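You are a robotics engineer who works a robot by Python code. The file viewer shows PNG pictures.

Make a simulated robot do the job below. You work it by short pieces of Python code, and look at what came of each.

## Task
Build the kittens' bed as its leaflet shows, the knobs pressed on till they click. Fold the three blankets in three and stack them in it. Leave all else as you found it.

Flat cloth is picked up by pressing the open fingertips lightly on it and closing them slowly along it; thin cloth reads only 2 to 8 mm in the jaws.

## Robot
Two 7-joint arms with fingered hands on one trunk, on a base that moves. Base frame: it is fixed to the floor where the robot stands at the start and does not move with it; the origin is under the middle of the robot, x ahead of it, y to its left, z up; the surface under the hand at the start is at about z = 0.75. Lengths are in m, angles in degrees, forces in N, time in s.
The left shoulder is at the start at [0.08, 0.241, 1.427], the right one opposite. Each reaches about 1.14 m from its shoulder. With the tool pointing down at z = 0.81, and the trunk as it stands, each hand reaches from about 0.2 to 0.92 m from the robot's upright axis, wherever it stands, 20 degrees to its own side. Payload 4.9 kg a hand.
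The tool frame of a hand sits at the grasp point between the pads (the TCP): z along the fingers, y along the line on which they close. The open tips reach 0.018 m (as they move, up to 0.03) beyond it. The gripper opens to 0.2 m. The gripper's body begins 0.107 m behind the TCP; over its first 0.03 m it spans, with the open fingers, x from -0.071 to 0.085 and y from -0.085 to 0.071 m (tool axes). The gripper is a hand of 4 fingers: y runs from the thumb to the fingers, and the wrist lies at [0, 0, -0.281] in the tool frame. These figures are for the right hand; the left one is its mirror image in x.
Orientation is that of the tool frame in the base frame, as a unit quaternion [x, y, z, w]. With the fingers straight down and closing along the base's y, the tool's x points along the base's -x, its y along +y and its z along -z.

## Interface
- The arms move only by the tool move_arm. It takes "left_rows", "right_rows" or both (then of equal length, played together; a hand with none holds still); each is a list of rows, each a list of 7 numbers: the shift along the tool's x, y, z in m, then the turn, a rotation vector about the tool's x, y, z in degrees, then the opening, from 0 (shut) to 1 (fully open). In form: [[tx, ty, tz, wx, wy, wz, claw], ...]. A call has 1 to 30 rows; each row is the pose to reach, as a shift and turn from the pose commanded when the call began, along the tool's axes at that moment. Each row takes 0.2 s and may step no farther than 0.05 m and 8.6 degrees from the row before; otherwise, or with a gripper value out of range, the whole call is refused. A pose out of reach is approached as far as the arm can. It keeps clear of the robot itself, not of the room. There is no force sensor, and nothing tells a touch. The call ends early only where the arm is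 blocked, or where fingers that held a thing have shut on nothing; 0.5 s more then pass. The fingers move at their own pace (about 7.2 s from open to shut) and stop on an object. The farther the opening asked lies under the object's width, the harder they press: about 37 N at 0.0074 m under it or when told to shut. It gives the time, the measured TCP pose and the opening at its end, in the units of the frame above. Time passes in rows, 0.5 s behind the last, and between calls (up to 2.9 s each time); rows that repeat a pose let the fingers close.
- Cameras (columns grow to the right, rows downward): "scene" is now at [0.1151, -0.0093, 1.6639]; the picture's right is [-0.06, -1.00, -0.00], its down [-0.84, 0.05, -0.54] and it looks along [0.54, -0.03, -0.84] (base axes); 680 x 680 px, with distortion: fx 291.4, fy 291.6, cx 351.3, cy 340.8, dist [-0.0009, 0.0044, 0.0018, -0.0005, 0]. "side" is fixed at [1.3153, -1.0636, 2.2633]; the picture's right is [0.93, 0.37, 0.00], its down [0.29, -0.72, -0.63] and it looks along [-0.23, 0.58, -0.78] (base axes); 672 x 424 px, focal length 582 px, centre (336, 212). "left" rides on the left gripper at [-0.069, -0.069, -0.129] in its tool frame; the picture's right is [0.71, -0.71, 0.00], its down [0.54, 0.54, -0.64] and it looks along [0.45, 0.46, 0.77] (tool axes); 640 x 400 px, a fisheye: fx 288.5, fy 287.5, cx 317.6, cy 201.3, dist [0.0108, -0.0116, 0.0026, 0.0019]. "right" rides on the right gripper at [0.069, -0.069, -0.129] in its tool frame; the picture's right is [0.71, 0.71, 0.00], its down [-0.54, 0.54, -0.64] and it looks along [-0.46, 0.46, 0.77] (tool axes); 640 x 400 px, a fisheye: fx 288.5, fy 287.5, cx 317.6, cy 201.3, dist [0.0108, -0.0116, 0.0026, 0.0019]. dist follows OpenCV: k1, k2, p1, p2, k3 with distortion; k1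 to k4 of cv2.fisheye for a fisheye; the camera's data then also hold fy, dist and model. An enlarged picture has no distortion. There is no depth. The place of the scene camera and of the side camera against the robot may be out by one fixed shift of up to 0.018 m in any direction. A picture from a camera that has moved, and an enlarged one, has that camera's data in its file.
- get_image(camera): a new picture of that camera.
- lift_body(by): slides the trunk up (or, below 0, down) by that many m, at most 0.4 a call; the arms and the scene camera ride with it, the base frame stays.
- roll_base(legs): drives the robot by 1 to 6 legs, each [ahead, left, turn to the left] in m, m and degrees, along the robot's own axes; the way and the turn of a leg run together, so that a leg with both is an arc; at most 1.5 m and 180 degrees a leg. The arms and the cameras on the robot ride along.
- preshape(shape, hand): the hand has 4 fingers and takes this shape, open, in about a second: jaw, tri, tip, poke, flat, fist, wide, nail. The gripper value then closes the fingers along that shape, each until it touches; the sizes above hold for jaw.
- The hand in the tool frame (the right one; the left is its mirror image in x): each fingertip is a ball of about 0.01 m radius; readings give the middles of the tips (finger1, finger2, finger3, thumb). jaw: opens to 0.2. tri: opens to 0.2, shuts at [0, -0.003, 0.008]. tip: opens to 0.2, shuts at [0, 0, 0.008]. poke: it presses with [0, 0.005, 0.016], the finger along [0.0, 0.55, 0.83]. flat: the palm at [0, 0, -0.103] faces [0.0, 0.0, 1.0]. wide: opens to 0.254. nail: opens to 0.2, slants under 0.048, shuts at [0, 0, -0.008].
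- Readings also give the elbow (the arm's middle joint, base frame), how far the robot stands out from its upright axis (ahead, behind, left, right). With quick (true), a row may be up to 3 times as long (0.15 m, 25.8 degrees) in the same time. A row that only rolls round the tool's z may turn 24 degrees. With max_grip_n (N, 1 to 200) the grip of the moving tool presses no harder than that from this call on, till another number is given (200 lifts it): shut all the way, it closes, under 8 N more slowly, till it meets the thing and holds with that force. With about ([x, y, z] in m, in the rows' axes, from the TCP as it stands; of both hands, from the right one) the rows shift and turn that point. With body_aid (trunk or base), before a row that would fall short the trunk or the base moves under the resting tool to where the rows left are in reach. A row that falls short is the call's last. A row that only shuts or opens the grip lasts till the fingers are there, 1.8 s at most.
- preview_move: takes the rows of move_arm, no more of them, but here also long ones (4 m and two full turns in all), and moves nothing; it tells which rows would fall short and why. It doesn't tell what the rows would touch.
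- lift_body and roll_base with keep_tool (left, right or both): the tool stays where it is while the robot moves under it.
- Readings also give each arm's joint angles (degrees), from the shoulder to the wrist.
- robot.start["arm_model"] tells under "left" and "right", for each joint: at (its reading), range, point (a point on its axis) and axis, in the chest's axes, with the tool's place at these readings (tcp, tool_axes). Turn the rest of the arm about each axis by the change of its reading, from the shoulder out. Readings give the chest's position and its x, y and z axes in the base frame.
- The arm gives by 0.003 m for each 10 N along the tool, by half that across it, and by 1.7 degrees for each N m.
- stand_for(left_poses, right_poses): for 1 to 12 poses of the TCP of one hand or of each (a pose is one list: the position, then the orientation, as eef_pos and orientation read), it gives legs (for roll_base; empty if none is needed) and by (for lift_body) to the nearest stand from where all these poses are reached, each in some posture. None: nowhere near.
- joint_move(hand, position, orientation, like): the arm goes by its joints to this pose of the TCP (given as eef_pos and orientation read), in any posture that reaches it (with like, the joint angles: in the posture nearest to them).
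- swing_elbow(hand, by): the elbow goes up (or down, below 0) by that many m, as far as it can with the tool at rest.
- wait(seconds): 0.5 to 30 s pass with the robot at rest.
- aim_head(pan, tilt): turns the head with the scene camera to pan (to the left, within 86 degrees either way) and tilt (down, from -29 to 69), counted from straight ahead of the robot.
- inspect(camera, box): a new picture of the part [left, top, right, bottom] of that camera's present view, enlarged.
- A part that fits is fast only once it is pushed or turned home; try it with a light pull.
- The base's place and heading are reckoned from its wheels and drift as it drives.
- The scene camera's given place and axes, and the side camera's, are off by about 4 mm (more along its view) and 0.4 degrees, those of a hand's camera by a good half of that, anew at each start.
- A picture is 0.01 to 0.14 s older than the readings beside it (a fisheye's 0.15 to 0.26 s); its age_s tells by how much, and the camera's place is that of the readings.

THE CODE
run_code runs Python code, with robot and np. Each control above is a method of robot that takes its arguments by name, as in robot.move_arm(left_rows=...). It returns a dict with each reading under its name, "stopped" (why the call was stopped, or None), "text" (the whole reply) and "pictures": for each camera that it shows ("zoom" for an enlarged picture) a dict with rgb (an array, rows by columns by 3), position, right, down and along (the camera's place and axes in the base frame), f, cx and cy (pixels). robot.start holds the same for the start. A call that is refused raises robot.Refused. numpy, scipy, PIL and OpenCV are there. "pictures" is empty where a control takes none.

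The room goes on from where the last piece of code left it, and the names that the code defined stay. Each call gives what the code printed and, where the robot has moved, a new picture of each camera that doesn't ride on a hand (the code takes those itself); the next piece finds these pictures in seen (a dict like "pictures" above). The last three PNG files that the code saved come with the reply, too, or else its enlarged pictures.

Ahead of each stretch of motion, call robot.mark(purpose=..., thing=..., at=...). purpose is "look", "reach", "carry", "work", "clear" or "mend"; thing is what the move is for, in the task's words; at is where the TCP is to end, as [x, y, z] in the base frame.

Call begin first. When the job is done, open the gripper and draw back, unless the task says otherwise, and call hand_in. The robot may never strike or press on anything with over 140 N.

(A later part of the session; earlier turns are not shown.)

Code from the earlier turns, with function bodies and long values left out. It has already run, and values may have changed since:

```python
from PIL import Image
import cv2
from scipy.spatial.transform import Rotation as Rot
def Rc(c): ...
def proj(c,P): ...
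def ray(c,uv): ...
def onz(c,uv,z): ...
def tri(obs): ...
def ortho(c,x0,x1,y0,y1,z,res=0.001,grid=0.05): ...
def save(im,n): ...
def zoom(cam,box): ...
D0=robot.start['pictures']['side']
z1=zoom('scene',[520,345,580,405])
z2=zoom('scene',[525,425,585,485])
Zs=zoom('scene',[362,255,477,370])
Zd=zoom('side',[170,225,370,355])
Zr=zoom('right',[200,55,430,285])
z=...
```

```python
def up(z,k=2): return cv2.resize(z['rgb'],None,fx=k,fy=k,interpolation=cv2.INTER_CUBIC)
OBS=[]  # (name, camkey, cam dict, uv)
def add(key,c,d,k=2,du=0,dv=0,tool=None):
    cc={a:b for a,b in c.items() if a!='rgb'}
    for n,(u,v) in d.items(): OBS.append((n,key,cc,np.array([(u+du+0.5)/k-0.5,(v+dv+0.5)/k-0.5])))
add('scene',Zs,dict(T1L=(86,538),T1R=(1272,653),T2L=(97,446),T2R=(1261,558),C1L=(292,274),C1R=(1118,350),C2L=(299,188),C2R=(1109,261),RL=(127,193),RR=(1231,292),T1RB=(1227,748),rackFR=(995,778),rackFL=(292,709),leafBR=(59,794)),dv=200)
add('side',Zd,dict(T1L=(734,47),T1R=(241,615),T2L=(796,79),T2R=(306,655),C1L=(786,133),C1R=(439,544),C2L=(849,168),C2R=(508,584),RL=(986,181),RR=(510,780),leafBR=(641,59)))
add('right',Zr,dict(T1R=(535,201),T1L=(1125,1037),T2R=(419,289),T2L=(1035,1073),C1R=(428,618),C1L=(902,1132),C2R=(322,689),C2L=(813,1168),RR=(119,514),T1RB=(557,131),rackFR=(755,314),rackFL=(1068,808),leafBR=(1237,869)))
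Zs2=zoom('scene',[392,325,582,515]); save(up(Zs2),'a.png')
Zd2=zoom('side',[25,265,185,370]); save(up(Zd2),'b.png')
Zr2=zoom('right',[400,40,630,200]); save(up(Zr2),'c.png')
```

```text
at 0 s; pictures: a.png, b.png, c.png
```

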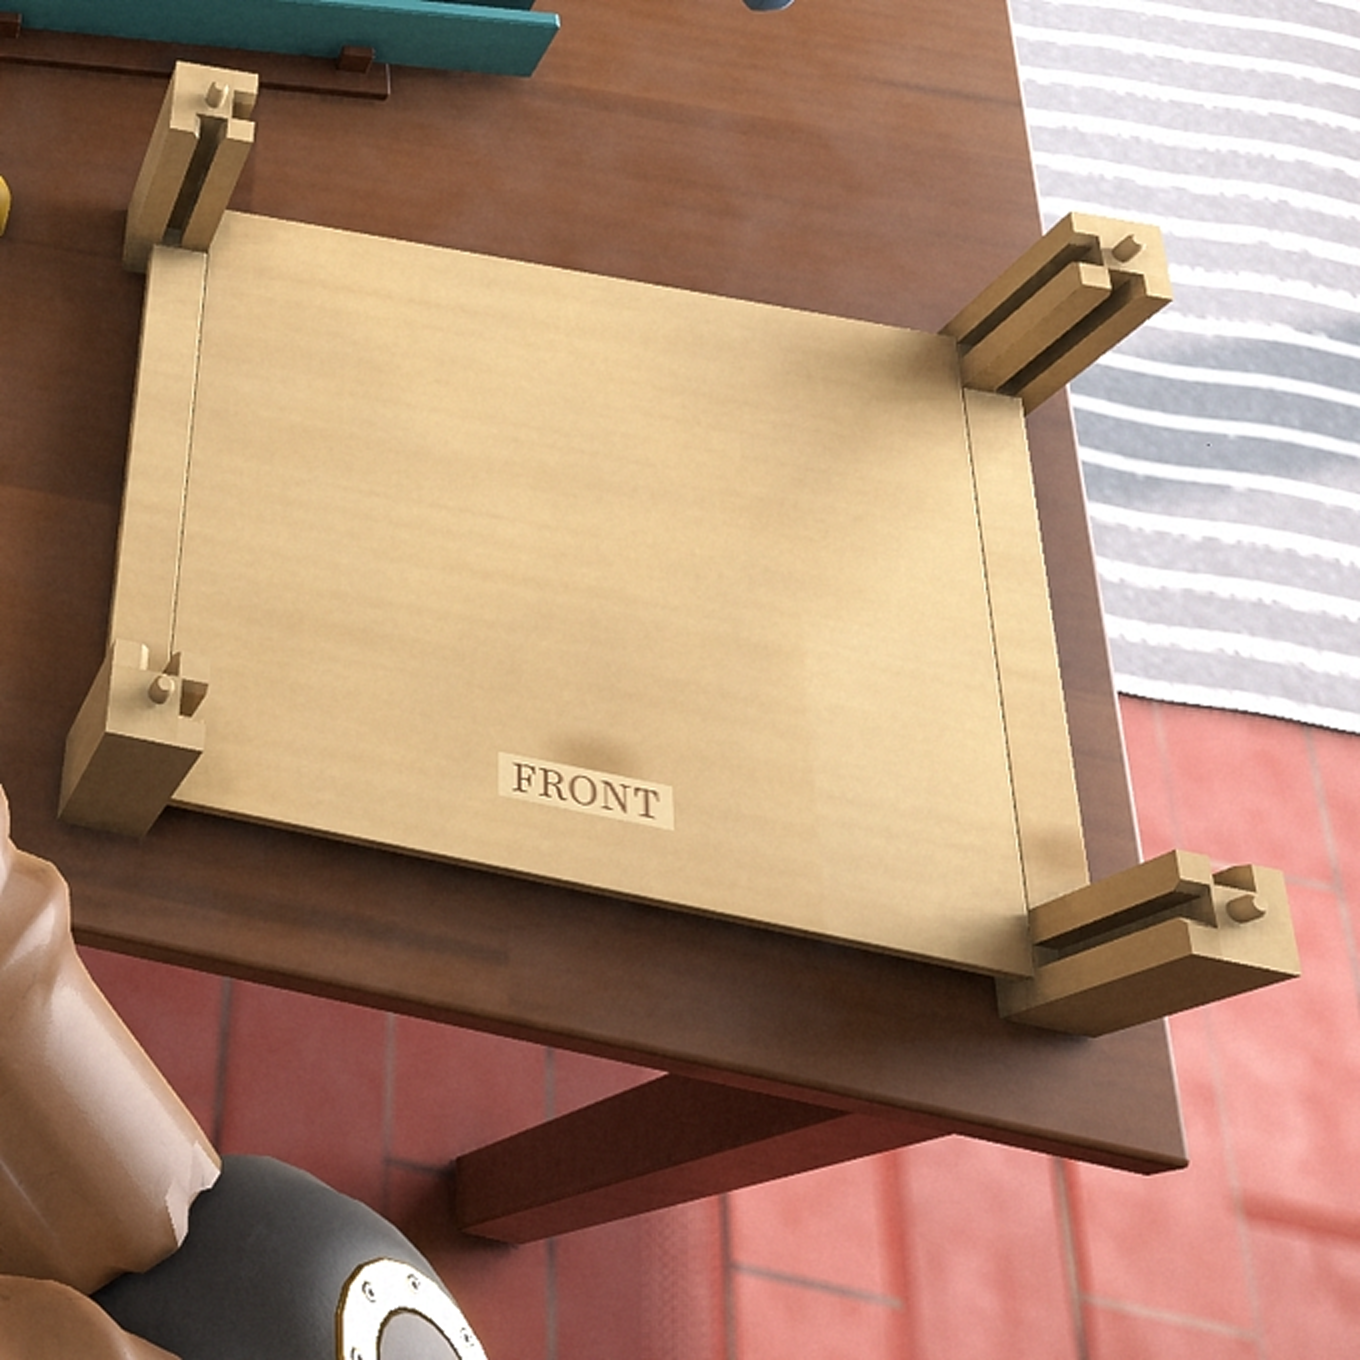

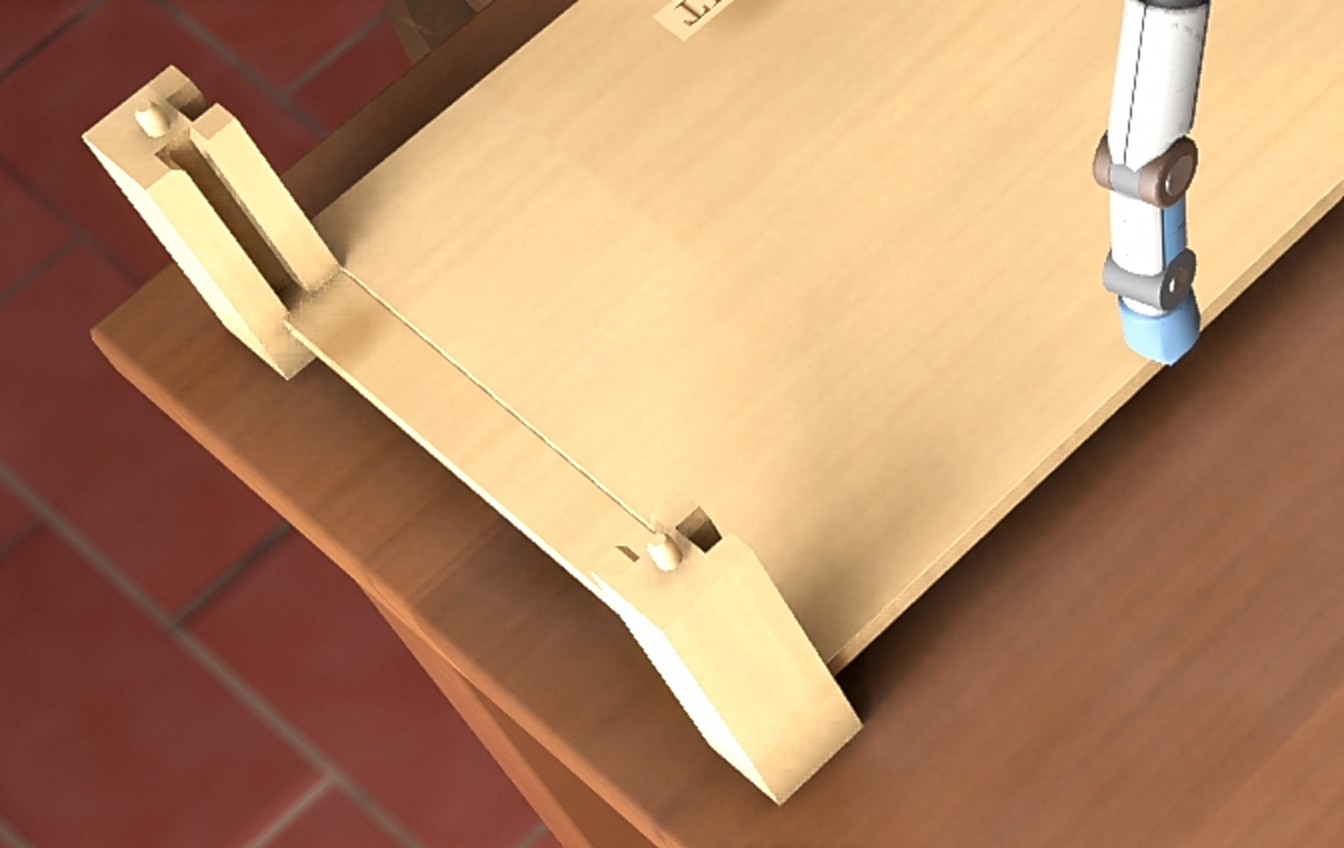

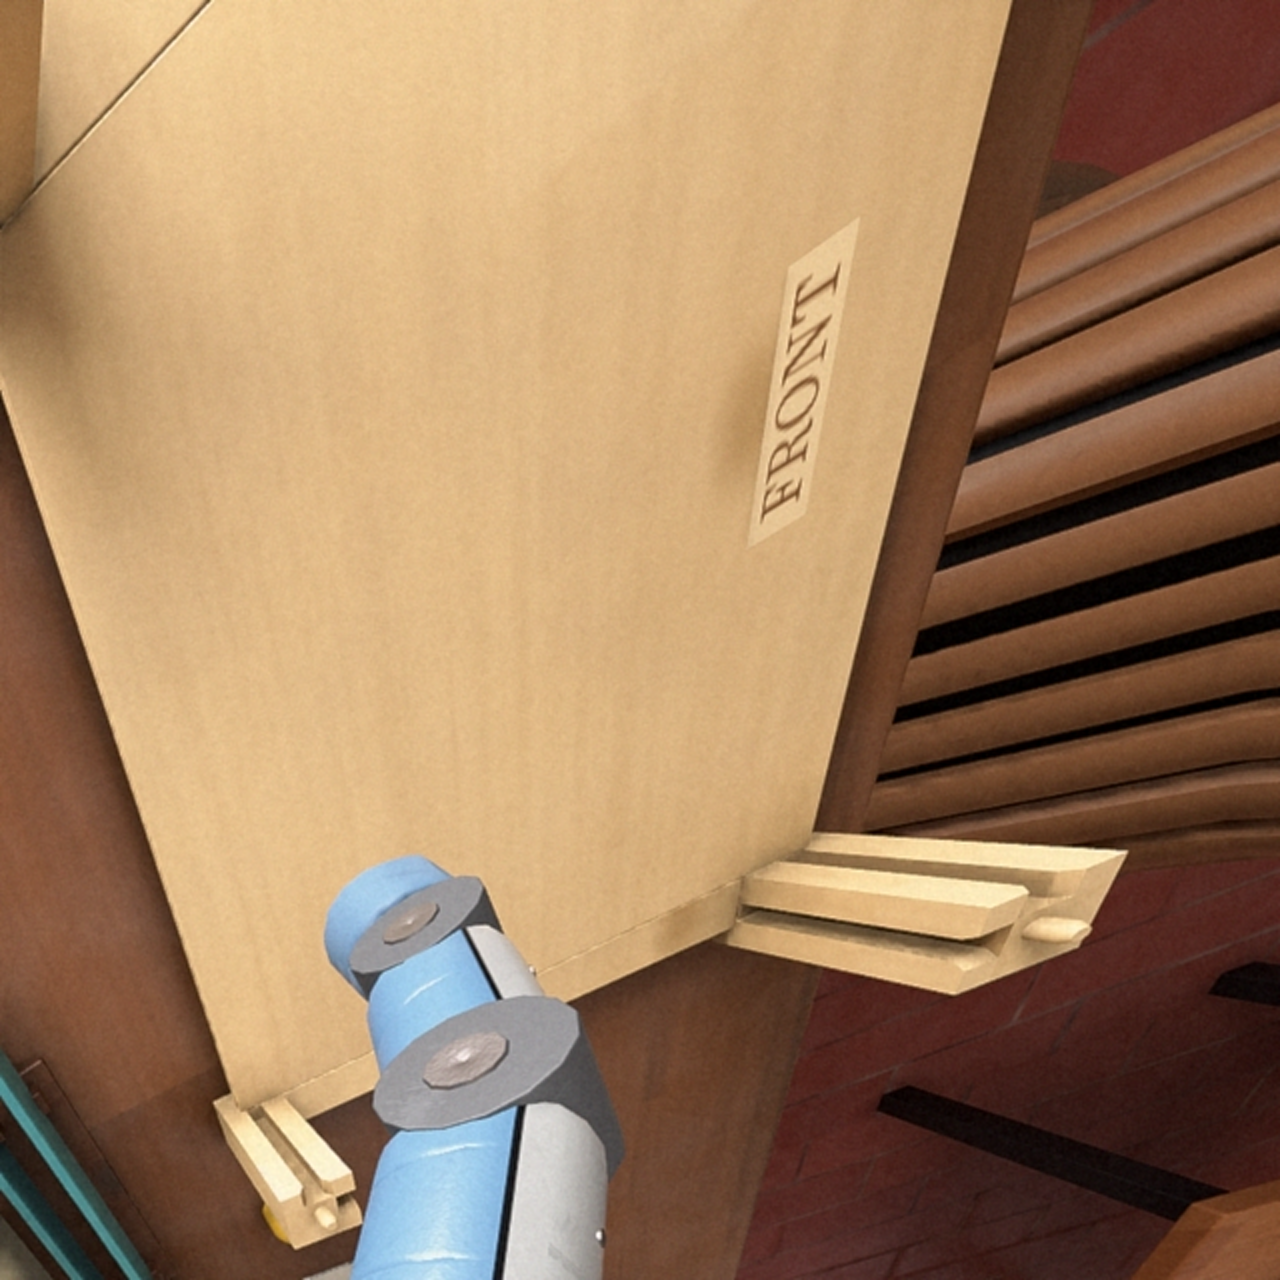

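```python
from scipy.optimize import least_squares
add('scene',Zs2,{'BL_bl':(177,62),'BL_br':(258,74),'BL_fr':(253,141),'BL_fl':(170,127),'BR_bl':(1072,212),'BR_br':(1159,227),'BR_fr':(1172,301),'BR_fl':(1085,286),
 'FR_bl':(1175,850),'FR_br':(1283,871),'FR_fr':(1300,975),'FR_fl':(1190,954),'FR_fl0':(999,1015),'FR_fr0':(1091,1037),'FL_bl':(114,641),'FL_br':(208,657),'FL_fr':(203,750),'FL_fl':(106,732),'FL_fl0':(57,820),'FL_fr0':(142,838),
 'BL_peg':(219,87),'BR_peg':(1136,242),'FR_peg':(1260,906),'FL_peg':(157,689),
 'labbl':(499,752),'labbr':(673,786),'labfr':(674,830),'labfl':(498,793)})
add('side',Zd2,{'FR_fr':(82,136),'FR_fl':(172,66),'FR_bl':(235,119),'FR_br':(146,189),'FR_br0':(288,380),'BR_bl':(752,549),'BR_br0':(779,804),'BR_bl0':(863,726),'labbr':(684,41),'labfr':(654,17)})
add('right',Zr2,{'FL_fr':(1127,851),'FL_br':(1027,890),'FL_bl':(955,995),'BL_bl':(296,1248),'BL_br':(278,1200),'BL_fl':(362,1225),'BL_fr':(352,1173),'BL_br0':(214,1099),'labbl':(748,548),'labfl':(805,513),'labfr':(860,217),'labbr':(788,267)})
def corr(c,p,key):
    # p: 3 shift (m), 3 rot (rad); hand cams: in the camera's own axes; others: base axes shift
    c=dict(c); R0=Rc(c); R1=Rot.from_rotvec(p[3:6]).as_matrix().T@R0
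    c['position']=np.array(c['position'])+(R0.T@p[:3] if key in('left','right') else p[:3])
    c['right'],c['down'],c['along']=R1; return c
def bedpt(b,n):
    x,y,yaw,a,bb,s,z0,H,pg=b
    px=a if n[0]=='B' else -a; py=bb if n[1]=='L' else -bb; z=z0+H
    if n[3:]=='peg': z+=pg
    else:
        px+=s if n[3]=='b' else -s; py+=s if n[4]=='l' else -s
        if n.endswith('0'): z=z0
    c,sn=np.cos(yaw),np.sin(yaw); return np.array([x+c*px-sn*py,y+sn*px+c*py,z])
KEYS=['scene','side','right','left']
def BA(verbose=True):
    names=sorted({o[0] for o in OBS if o[0][2:3]!='_'})
    names=[n for n in names if sum(o[0]==n for o in OBS)>1]
    P0=[tri([(o[2],o[3]) for o in OBS if o[0]==n])[0] for n in names]
    x0=np.concatenate([np.zeros(24),[0.42,-0.4,-0.25,0.14,0.19,0.017,0.75,0.12,0.012],np.ravel(P0)])
    ob=[o for o in OBS if o[0] in names or o[0][2:3]=='_']
    def res(x,det=False):
        out=[]
        for n,k,c,uv in ob:
            i=KEYS.index(k); cc=corr(c,x[6*i:6*i+6],k)
            P=bedpt(x[24:33],n) if n[2:3]=='_' else x[33+3*names.index(n):36+3*names.index(n)]
            out+=list((proj(cc,P)[0]-uv)/0.8)
        if det: return np.reshape(out,(-1,2))*0.8
        for i,k in enumerate(KEYS):
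            out+=list(x[6*i:6*i+3]/(0.009 if i<2 else 0.0015))+list(x[6*i+3:6*i+6]/np.radians(0.3 if i<2 else 0.17))
        return np.array(out)
    s=least_squares(res,x0,loss='soft_l1',x_scale=0.01); x=s.x
    global CAL,BED,PTS
    CAL={k:x[6*i:6*i+6] for i,k in enumerate(KEYS)}; BED=x[24:33]; PTS={n:x[33+3*i:36+3*i] for i,n in enumerate(names)}
    if verbose:
        for k in KEYS: print(k,(CAL[k][:3]*1000).round(1),np.degrees(CAL[k][3:]).round(2))
        cov=np.linalg.inv(s.jac.T@s.jac)
        print('bed',BED.round(4),np.degrees(BED[2]),'sd',np.sqrt(np.diag(cov))[24:33].round(4))
        for n in names: print(n,PTS[n].round(4))
        r=res(x,True); print('rms',r.std(),[(o[0],o[1],e.round(1)) for o,e in zip(ob,r) if np.hypot(*e)>1.6])
BA()
```

```text
scene [-6.1  0.7 -8.6] [ 0.07 -0.01 -0.03]
side [ 5.5  0.6 -2.6] [ 0.   -0.1  -0.22]
right [-0.   0.1 -0.2] [-0.01 -0.08  0.09]
left [0. 0. 0.] [-0.  0.  0.]
bed [ 0.4186 -0.4098 -0.2654  0.1359  0.1914  0.018   0.7452  0.1311  0.0113] -15.206513419707438 sd [0.002  0.0018 0.0027 0.0009 0.0012 0.0001 0.0032 0.001  0.0008]
C1L [ 0.8126 -0.1773  0.8491]
C1R [ 0.7668 -0.4244  0.8492]
C2L [ 0.8476 -0.184   0.8493]
C2R [ 0.8027 -0.4306  0.8494]
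RL [ 0.8938 -0.1371  0.8007]
RR [ 0.8279 -0.4915  0.8017]
T1L [ 0.7511 -0.1101  0.8013]
T1R [ 0.6856 -0.465   0.8018]
T1RB [ 0.6811 -0.4658  0.7554]
T2L [ 0.7869 -0.1169  0.8016]
T2R [ 0.7211 -0.4716  0.802 ]
labbl [ 0.3345 -0.3505  0.7763]
labbr [ 0.3165 -0.4184  0.7761]
labfl [ 0.3177 -0.3458  0.7765]
labfr [ 0.2991 -0.4133  0.7759]
leafBR [ 0.6911 -0.0991  0.7474]
rackFL [ 0.718  -0.1755  0.7501]
rackFR [ 0.6776 -0.3926  0.7504]
rms 1.5901762969249567 [('leafBR', 'right', array([0. , 1.7])), ('FR_peg', 'scene', array([-1.7, -0.3])), ('FL_peg', 'scene', array([ 3.4, -1.9])), ('FL_br', 'right', array([-17.7,   8.8])), ('BL_br', 'right', array([1.5, 1.4]))]
at 0 s; pictures: none, as the robot has not moved
```

```python
OBS=[o for o in OBS if not(o[0]=='FL_br' and o[1]=='right')]
BA(False)
from scipy.spatial.transform import Slerp
from scipy.ndimage import gaussian_filter1d
ST=dict(robot.start)
def upd(r):
    for k,v in r.items():
        if k not in('pictures','text'): ST[k]=v
    return r
def pose(h): return np.array(ST[h+'_eef_pos'],float),Rot.from_quat(ST[h+'_orientation'])
def Rdown(yaw,tilt=0,tdir=0):
    # yaw about base z from the start orientation; tilt: fingers lean toward heading tdir
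    R=Rot.from_euler('z',yaw,degrees=True)*Rot.from_quat([0,1,0,0])
    ax=np.array([np.sin(np.radians(tdir)),-np.cos(np.radians(tdir)),0])
    return Rot.from_rotvec(ax*np.radians(tilt))*R
def dense(p0,R0,wps,rnd,N=60):
    P=[p0];Q=[Rot.identity()*R0];ix=[0]
    for p,R in wps:
        p=P[-1] if p is None else np.array(p,float); R=Q[-1] if R is None else R
        pa,Ra=P[-1],Q[-1]; rv=(R*Ra.inv()).as_rotvec()
        n=max(2,int(max(np.linalg.norm(p-pa)/0.001,np.degrees(np.linalg.norm(rv))/0.2)))
        for t in np.arange(1,n+1)/n: P.append(pa+(p-pa)*t); Q.append(Rot.from_rotvec(rv*t)*Ra)
    P=np.array(P);q=np.array([r.as_quat() for r in Q])
    for i in range(1,len(q)):
        if q[i]@q[i-1]<0:q[i]*=-1
    if rnd>0 and len(wps)>1:
        sg=rnd*1000;m=min(int(4*sg)+1,len(P)-1)
        def sm(A):
            B=np.concatenate([2*A[0]-A[m:0:-1],A,2*A[-1]-A[-2:-m-2:-1]]); return gaussian_filter1d(B,sg,axis=0,mode='nearest')[m:-m]
        P=sm(P);q=sm(q)
    return P,q/np.linalg.norm(q,axis=1)[:,None]
def ease(n,e=0.25):
    t=(np.arange(n)+0.5)/n; v=np.minimum(1,np.minimum(t,1-t)/e) if e>0 else np.ones(n); v=np.maximum(v,0.15); return np.cumsum(v)/v.sum()
def mkrows(h,wps,op,n=None,step=0.04,rnd=0.012,e=0.25,start=None):
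    p0,R0=start or pose(h); P,q=dense(p0,R0,wps,rnd)
    if n is None: n=max(2,int(np.ceil(len(P)*0.001/min(step,0.04)/(1-e))))
    rows=[]
    ops=np.broadcast_to(op,(n,)) if not callable(op) else [op((i+1)/n) for i in range(n)]
    for s,o in zip(ease(n,e),ops):
        f=s*(len(P)-1);i=min(int(f),len(P)-2);t=f-i
        p=P[i]*(1-t)+P[i+1]*t;R=Rot.from_quat(q[i]*(1-t)+q[i+1]*t)
        rows.append([*R0.inv().apply(p-p0),*(R0.inv()*R).as_rotvec(degrees=True),float(np.clip(o/0.2,0,1))])
    return [[round(float(a),5) for a in r] for r in rows]
def rep(r,hs):
    print('t',r.get('t'),'stopped',r['stopped'])
    for h in hs:
        p,R=pose(h); m=R.as_matrix()
        print(h,p,'yaw %.2f'%np.degrees(np.arctan2(-m[0,1],m[1,1])),'z',m[:,2].round(3),'w',ST[h+'_gripper_width'],'J',ST[h+'_joint angles'],'el',ST[h+'_elbow'])
def run(left=None,right=None,**kw):
    a={}
    if left is not None:a['left_rows']=left
    if right is not None:a['right_rows']=right
    r=upd(robot.move_arm(**a,**kw)); rep(r,[k[:-5] for k in a]); return r
def go(h,wps,op,kw={},**k): return run(**{h:mkrows(h,wps,op,**k)},**kw)
def prev(h,wps,op=0.03,**k):
    r=robot.preview_move(**{h+'_rows':mkrows(h,wps,op,**k)}); print(r['text'])
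def cz(cam,box):
    z=zoom(cam,box); c=corr(z,CAL[cam],cam); c['raw']=z; return c
def pic(cam):
    z=robot.get_image(camera=cam)['pictures'][cam]; c=corr(z,CAL[cam],cam); c['raw']=z; return c
def look(cam,P,half):
    c=pic(cam); uv=proj(c,P).mean(0); H,W=c['rgb'].shape[:2]
    hy=half*(H/W if cam=='side' else 1)
    u=np.clip(uv[0],half,W-half);v=np.clip(uv[1],hy,H-hy)
    return cz(cam,[u-half,v-hy,u+half,v+hy])
T1c=(PTS['T1L']+PTS['T1R'])/2; d=PTS['T1L']-PTS['T1R']; ang=np.degrees(np.arctan2(d[1],d[0])); print(T1c,ang)
prev('right',[([T1c[0],T1c[1],0.875],Rdown(ang-135))],0.034)
print(robot.stand_for(right_poses=[[0.861,-0.314,0.83,*Rdown(-55.5).as_quat()],[0.288,-0.374,0.81,*Rdown(-60).as_quat()]])['text'])
```

```text
[ 0.71843917 -0.28752039  0.80157883] 79.5633916779712
every row is in reach
right fingertips at the last pose, as now bent (base frame): [[0.656, -0.197, 0.868], [0.807, -0.225, 0.869], [0.779, -0.376, 0.869], [0.627, -0.349, 0.868]]
legs: [[0.225, 0.0, 0.0]]
by: 0.0
at 0 s; pictures: scene, side
```

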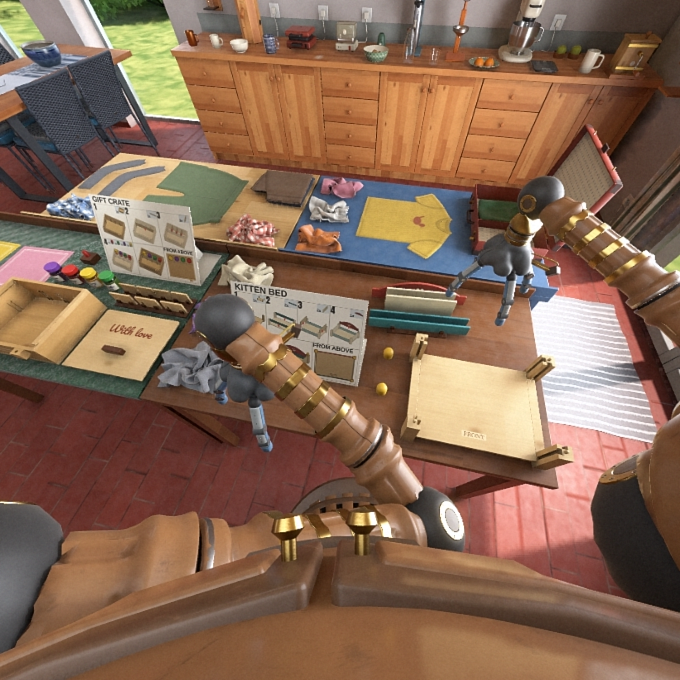

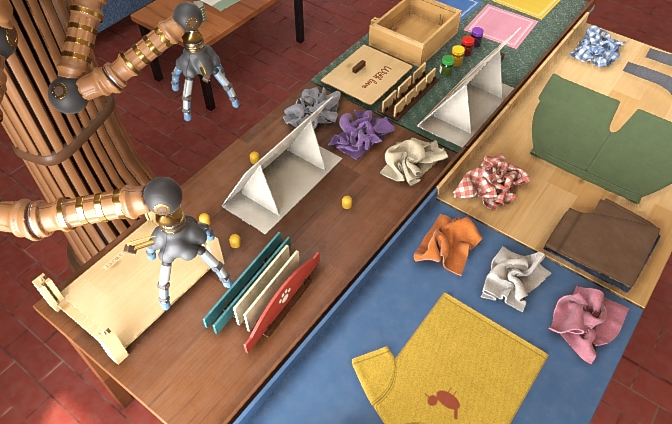

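```python
robot.mark(purpose='reach',thing='teal rail',at=[0.7184,-0.2875,0.79])
RG=Rdown(ang-135)
r=go('right',[([T1c[0],T1c[1],0.875],RG)],0.034,n=28)
print(r['right_fingertips'])
c1=pic('right'); save(up(c1),'a.png')
z=look('side',[T1c+[0,0,0.1]],70); save(up(z),'b.png')
z=look('scene',[T1c+[0,0,0.08]],60); save(z['rgb'],'c.png')
```

```text
t 6.0 stopped None
right [ 0.718  -0.2871  0.8751] yaw -55.03 z [-0.003  0.004 -1.   ] w 0.0333 J [48.4, 52.7, -82.0, 85.0, 52.1, -93.1, -2.2] el [0.349, -0.482, 1.161]
[[0.0271, -0.0002, 0.0082], [-0.0005, 0.0273, 0.0085], [-0.0269, 0.0001, 0.0079], [-0.0005, -0.0265, 0.0075]]
at 6 s; pictures: scene, side, a.png, b.png, c.png
```

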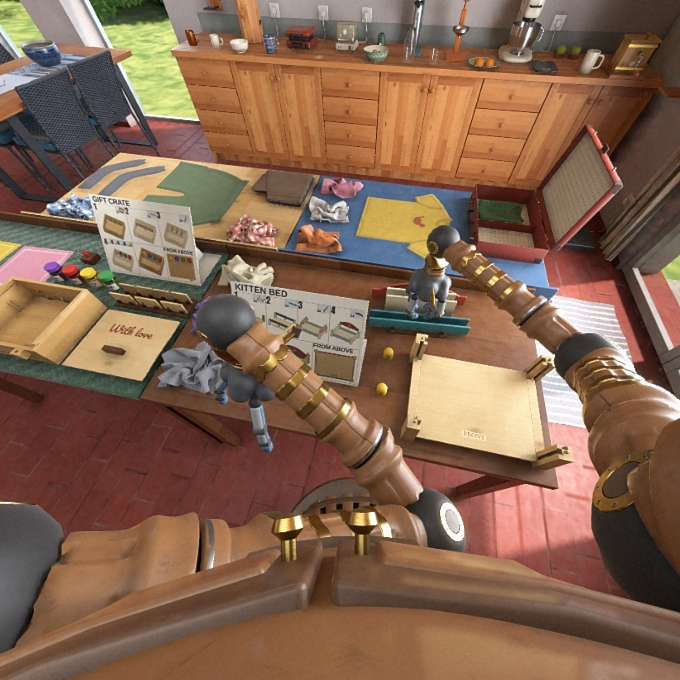

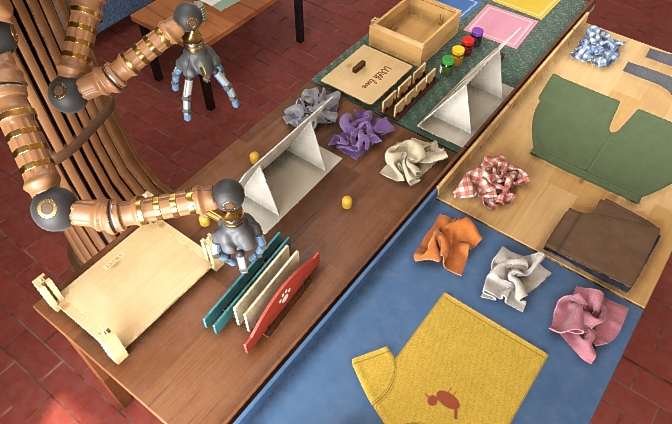

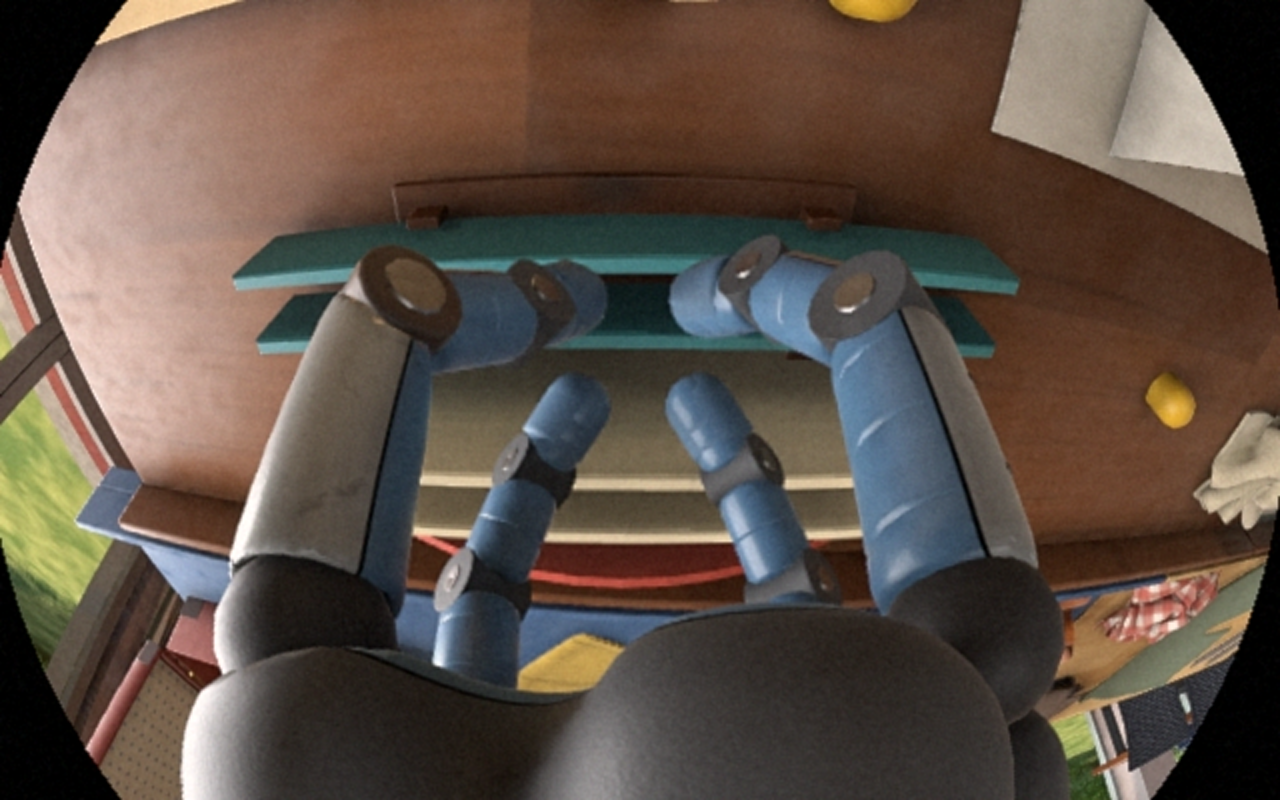

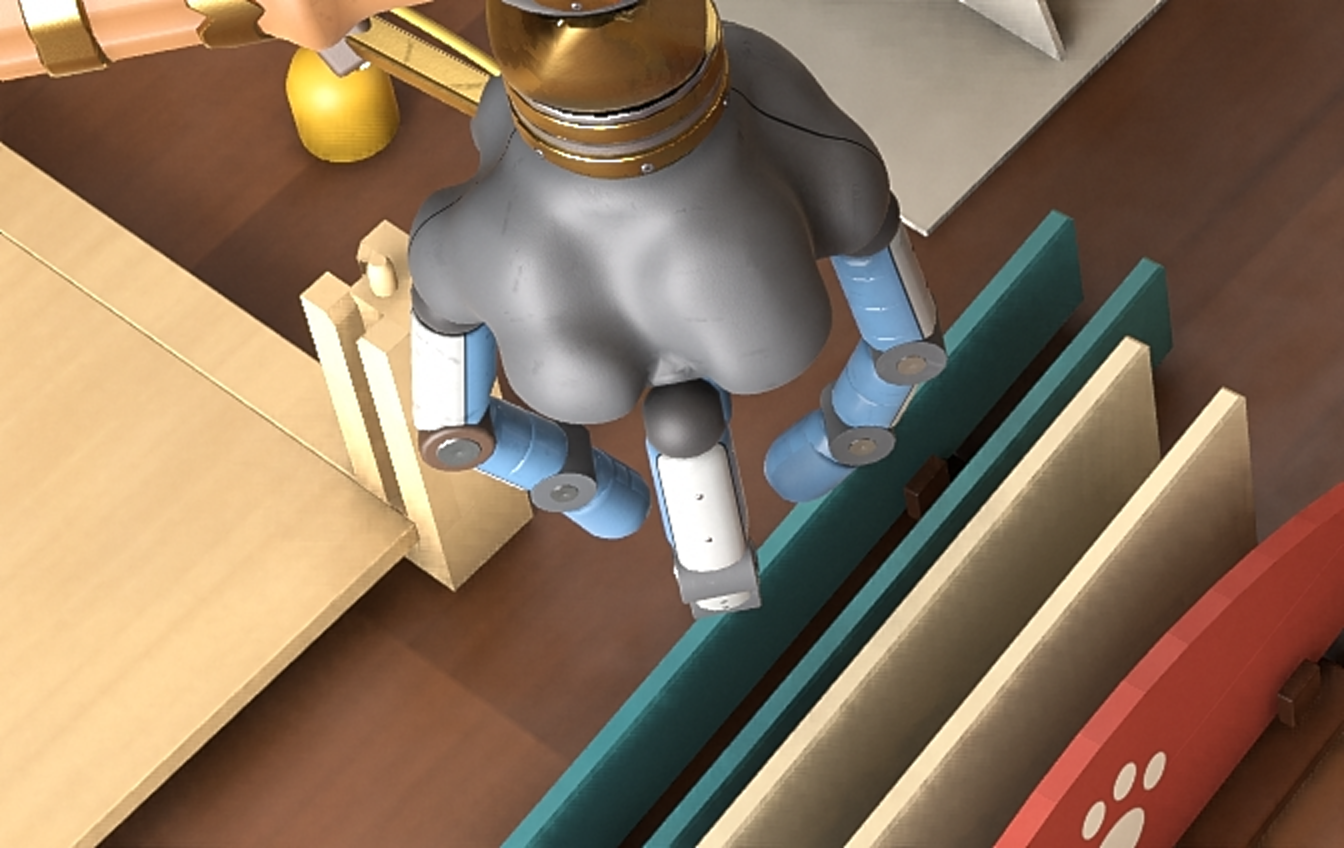

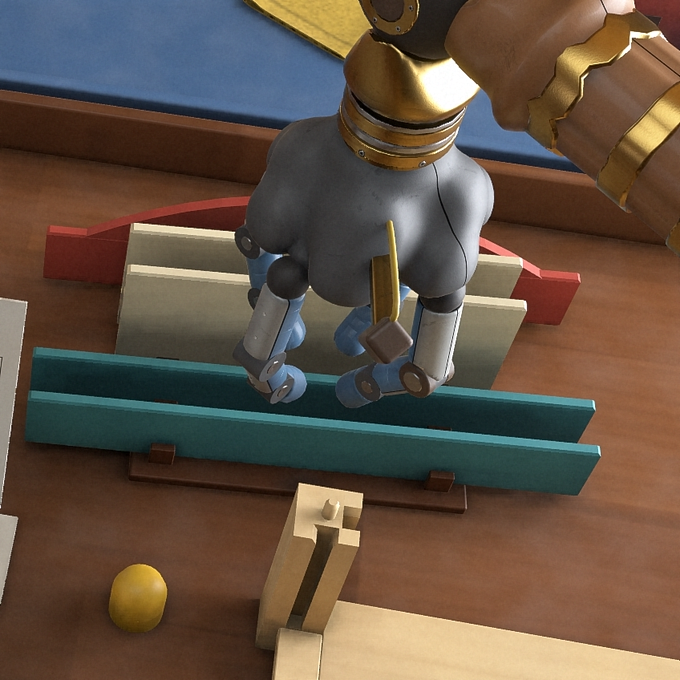

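```python
p,R=pose('right')
def totool(h,P): 
    p,R=pose(h); return R.inv().apply(np.array(P)-p)
o,_=ray(c1,(320,200))
for n,uv,ax,val in[('thPIP',(415,283),0,0.0125),('thDIP',(541,285),0,0.0115),('f1PIP',(851,293),1,-0.0125),('f1DIP',(746,266),1,-0.0115),('f2DIP',(767,455),0,0.0115),('f2PIP',(822,575),0,0.0125),('f3DIP',(509,459),1,-0.0115),('f3PIP',(452,577),1,-0.0125)]:
    o,d=ray(c1,(uv[0]/2,uv[1]/2)); ot=totool('right',o); dt=R.inv().apply(d); print(n,(ot+dt*(val-ot[ax])/dt[ax]).round(4))
za=cz('right',[95,80,245,230]); zb=cz('right',[400,80,550,230])
def mark(c,Ps,k=1,col=(255,0,255),im=None):
    im=(up(c,k) if k>1 else c['rgb'].copy()) if im is None else im
    for uv in proj(c,Ps):
        u,v=(uv+0.5)*k-0.5
        if abs(u)<5000 and abs(v)<5000: cv2.circle(im,(int(round(u)),int(round(v))),2,col,-1)
    return im
save(mark(za,list(PTS.values()),2),'a.png');save(mark(zb,list(PTS.values()),2),'b.png')
```

```text
thPIP [ 0.0125 -0.065  -0.0467]
thDIP [ 0.0115 -0.0409 -0.0163]
f1PIP [ 0.064  -0.0125 -0.0492]
f1DIP [ 0.047  -0.0115 -0.0151]
f2DIP [ 0.0115  0.0453 -0.0098]
f2PIP [ 0.0125  0.061  -0.0471]
f3DIP [-0.0399 -0.0115 -0.0152]
f3PIP [-0.0568 -0.0125 -0.0495]
at 6 s; pictures: a.png, b.png
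```

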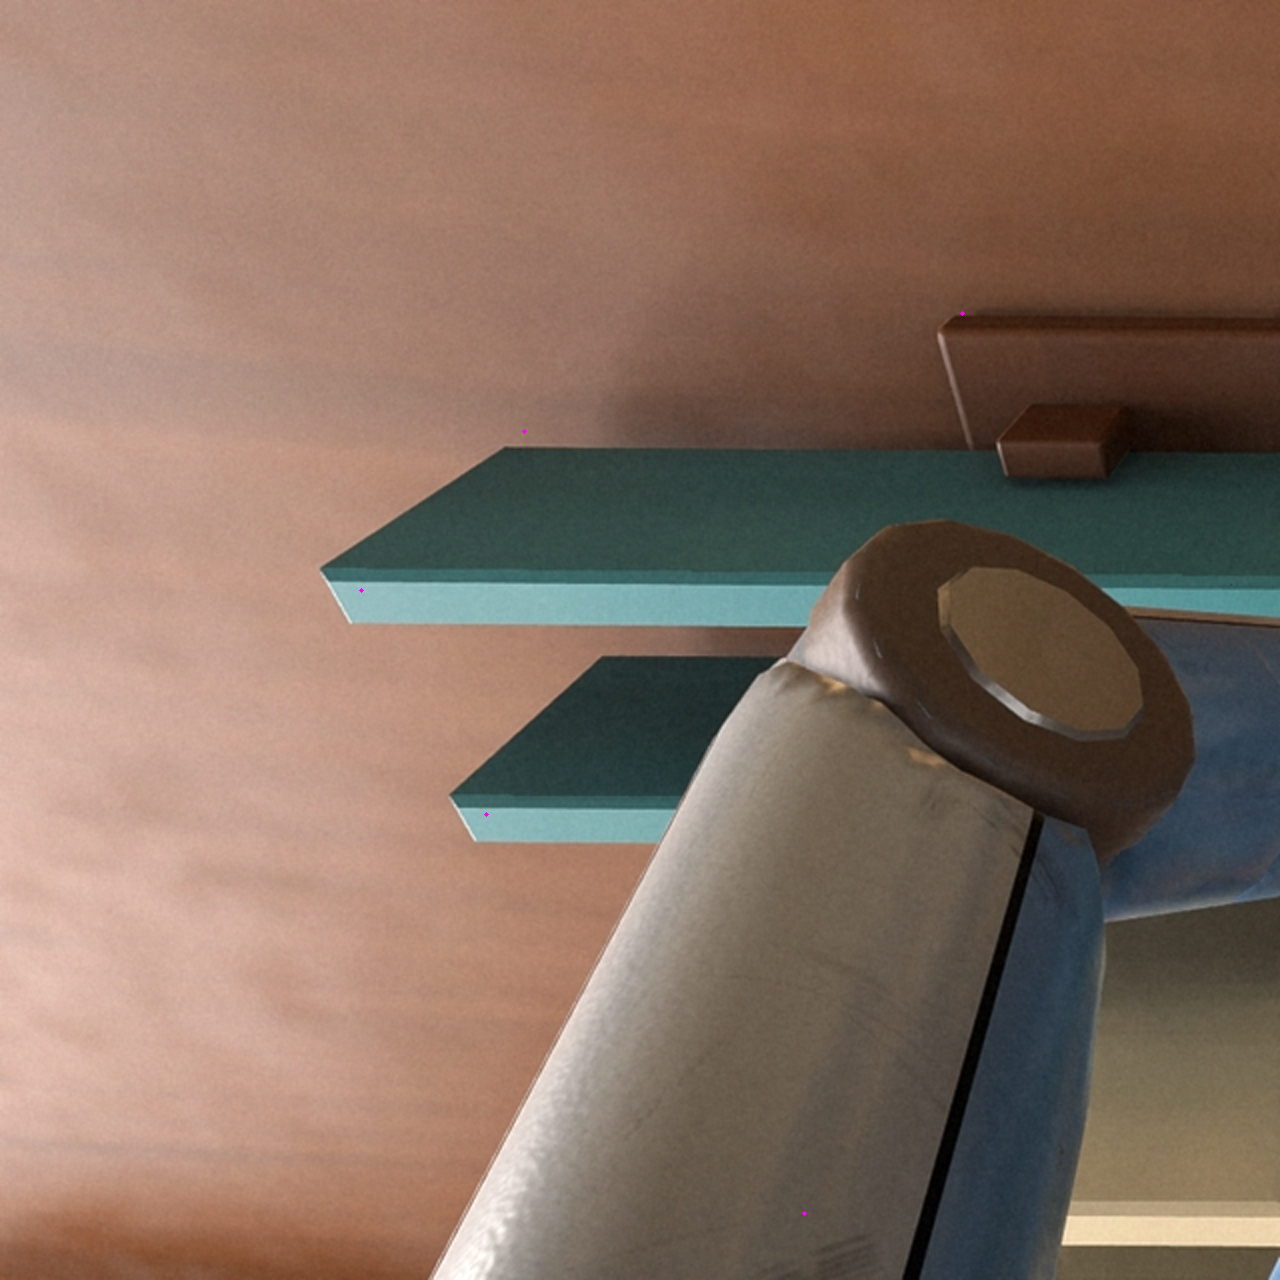

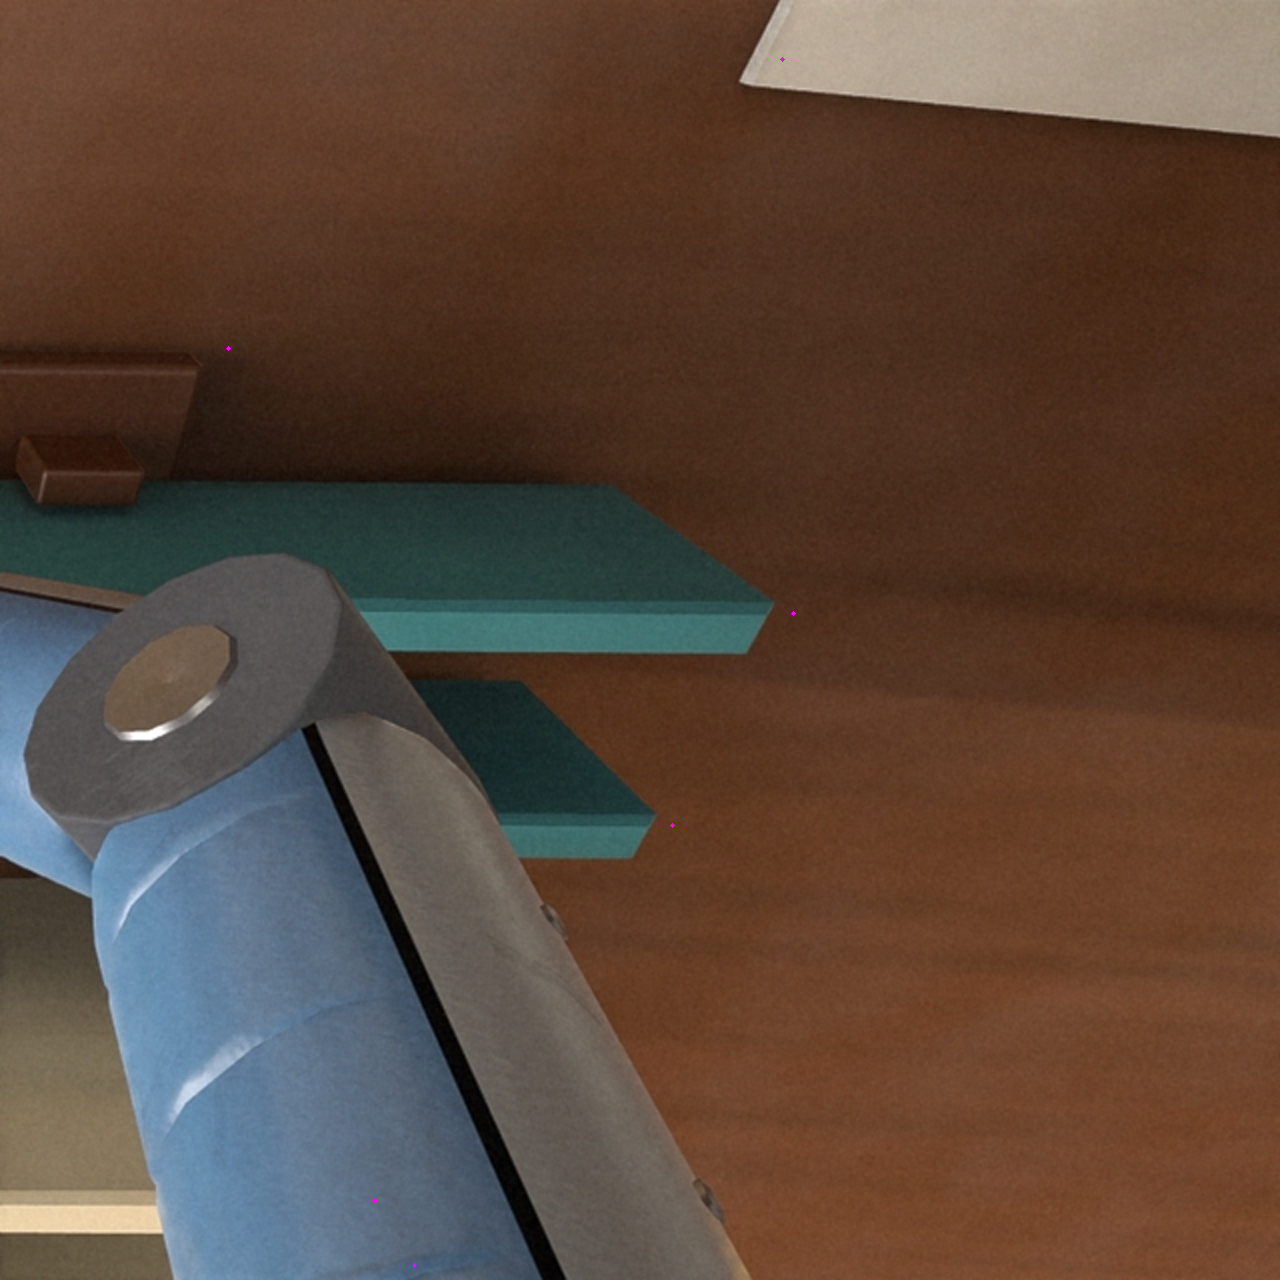

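```python
add('right',za['raw'],dict(T1R=(342,603),T2R=(469,824),T1RB=(505,447),rackFR=(940,333),thP=(1040,652)))
add('right',zb['raw'],dict(T1L=(757,633),T2L=(641,842),rackFL=(198,371),leafBR=(748,84),f1P=(171,679)))
add('scene',z['raw'],dict(thP=(416,378),f1P=(268,371)),k=1)
zs=look('side',[T1c+[0,0,0.1]],70)
add('side',zs['raw'],{'T1L':(1062,215),'T2L':(1154,261),'C1L':(1136,341),'C2L':(1235,393),'leafBR':(926,234),'BL_fr':(300,297),'BL_br':(385,354),'BL_br0':(455,590),'BL_fl':(386,220)})
BA()
```

```text
scene [-6.5 -2.3 -9.3] [0.09 0.09 0.04]
side [ 1.3 -1.5 -5.2] [-0.   -0.09 -0.17]
right [-0.5 -1.9 -3.5] [ 0.05 -0.17  0.06]
left [-0.  0.  0.] [-0.  0. -0.]
bed [ 0.4169 -0.4133 -0.2672  0.1356  0.191   0.018   0.7471  0.1305  0.0114] -15.309881497425526 sd [0.0015 0.0011 0.0026 0.0005 0.0007 0.0001 0.004  0.0007 0.0008]
C1L [ 0.8101 -0.1819  0.8508]
C1R [ 0.7643 -0.4282  0.851 ]
C2L [ 0.8456 -0.1885  0.8506]
C2R [ 0.8    -0.4345  0.8513]
RL [ 0.8912 -0.142   0.8027]
RR [ 0.8251 -0.4954  0.8038]
T1L [ 0.7492 -0.1149  0.8029]
T1R [ 0.6829 -0.4688  0.8034]
T1RB [ 0.6785 -0.4696  0.7577]
T2L [ 0.7849 -0.1216  0.8033]
T2R [ 0.7184 -0.4754  0.8035]
f1P [ 0.674  -0.2373  0.9144]
labbl [ 0.333  -0.3541  0.7778]
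labbr [ 0.315  -0.4218  0.7777]
labfl [ 0.3162 -0.3494  0.778 ]
labfr [ 0.2976 -0.4168  0.7776]
leafBR [ 0.6894 -0.1038  0.7494]
rackFL [ 0.7165 -0.1802  0.7517]
rackFR [ 0.6754 -0.3968  0.7528]
thP [ 0.6518 -0.3114  0.9288]
rms 0.6596998947639645 [('T1R', 'right', array([ 0.7, -1.8])), ('T2R', 'right', array([ 0.8, -1.8])), ('leafBR', 'right', array([-0.2,  2.2])), ('FR_peg', 'scene', array([-1.7, -0.4])), ('FL_peg', 'scene', array([ 3.5, -2. ])), ('BL_br', 'right', array([1.2, 1.3])), ('BL_br0', 'right', array([-0.4,  1.6])), ('thP', 'scene', array([-4.2,  0.9]))]
at 6 s; pictures: 033_zoom.png
```

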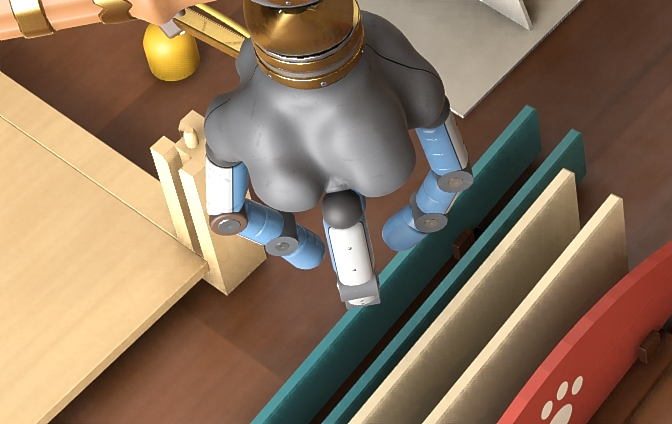

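```python
T1c=(PTS['T1L']+PTS['T1R'])/2
g=np.array([T1c[0]-0.0005,T1c[1],0.8015])
robot.mark(purpose='reach',thing='teal rail',at=g.tolist())
r=go('right',[(g+[0,0,0.03],RG),(g,RG)],0.028,n=7)
c=pic('right'); save(up(c),'a.png')
z=look('side',[g],45); save(z['rgb'],'b.png')
print(r['right_fingertips'])
```

```text
t 8.0 stopped None
right [ 0.7162 -0.2921  0.8024] yaw -55.54 z [ 0.007 -0.004 -1.   ] w 0.0277 J [47.8, 49.4, -84.7, 78.4, 48.6, -86.1, -4.5] el [0.34, -0.467, 1.139]
[[0.0239, 0.0, 0.0069], [0.0003, 0.0229, 0.0083], [-0.0232, -0.0013, 0.0074], [0.0004, -0.0243, 0.0069]]
at 8 s; pictures: scene, side, a.png, b.png
```

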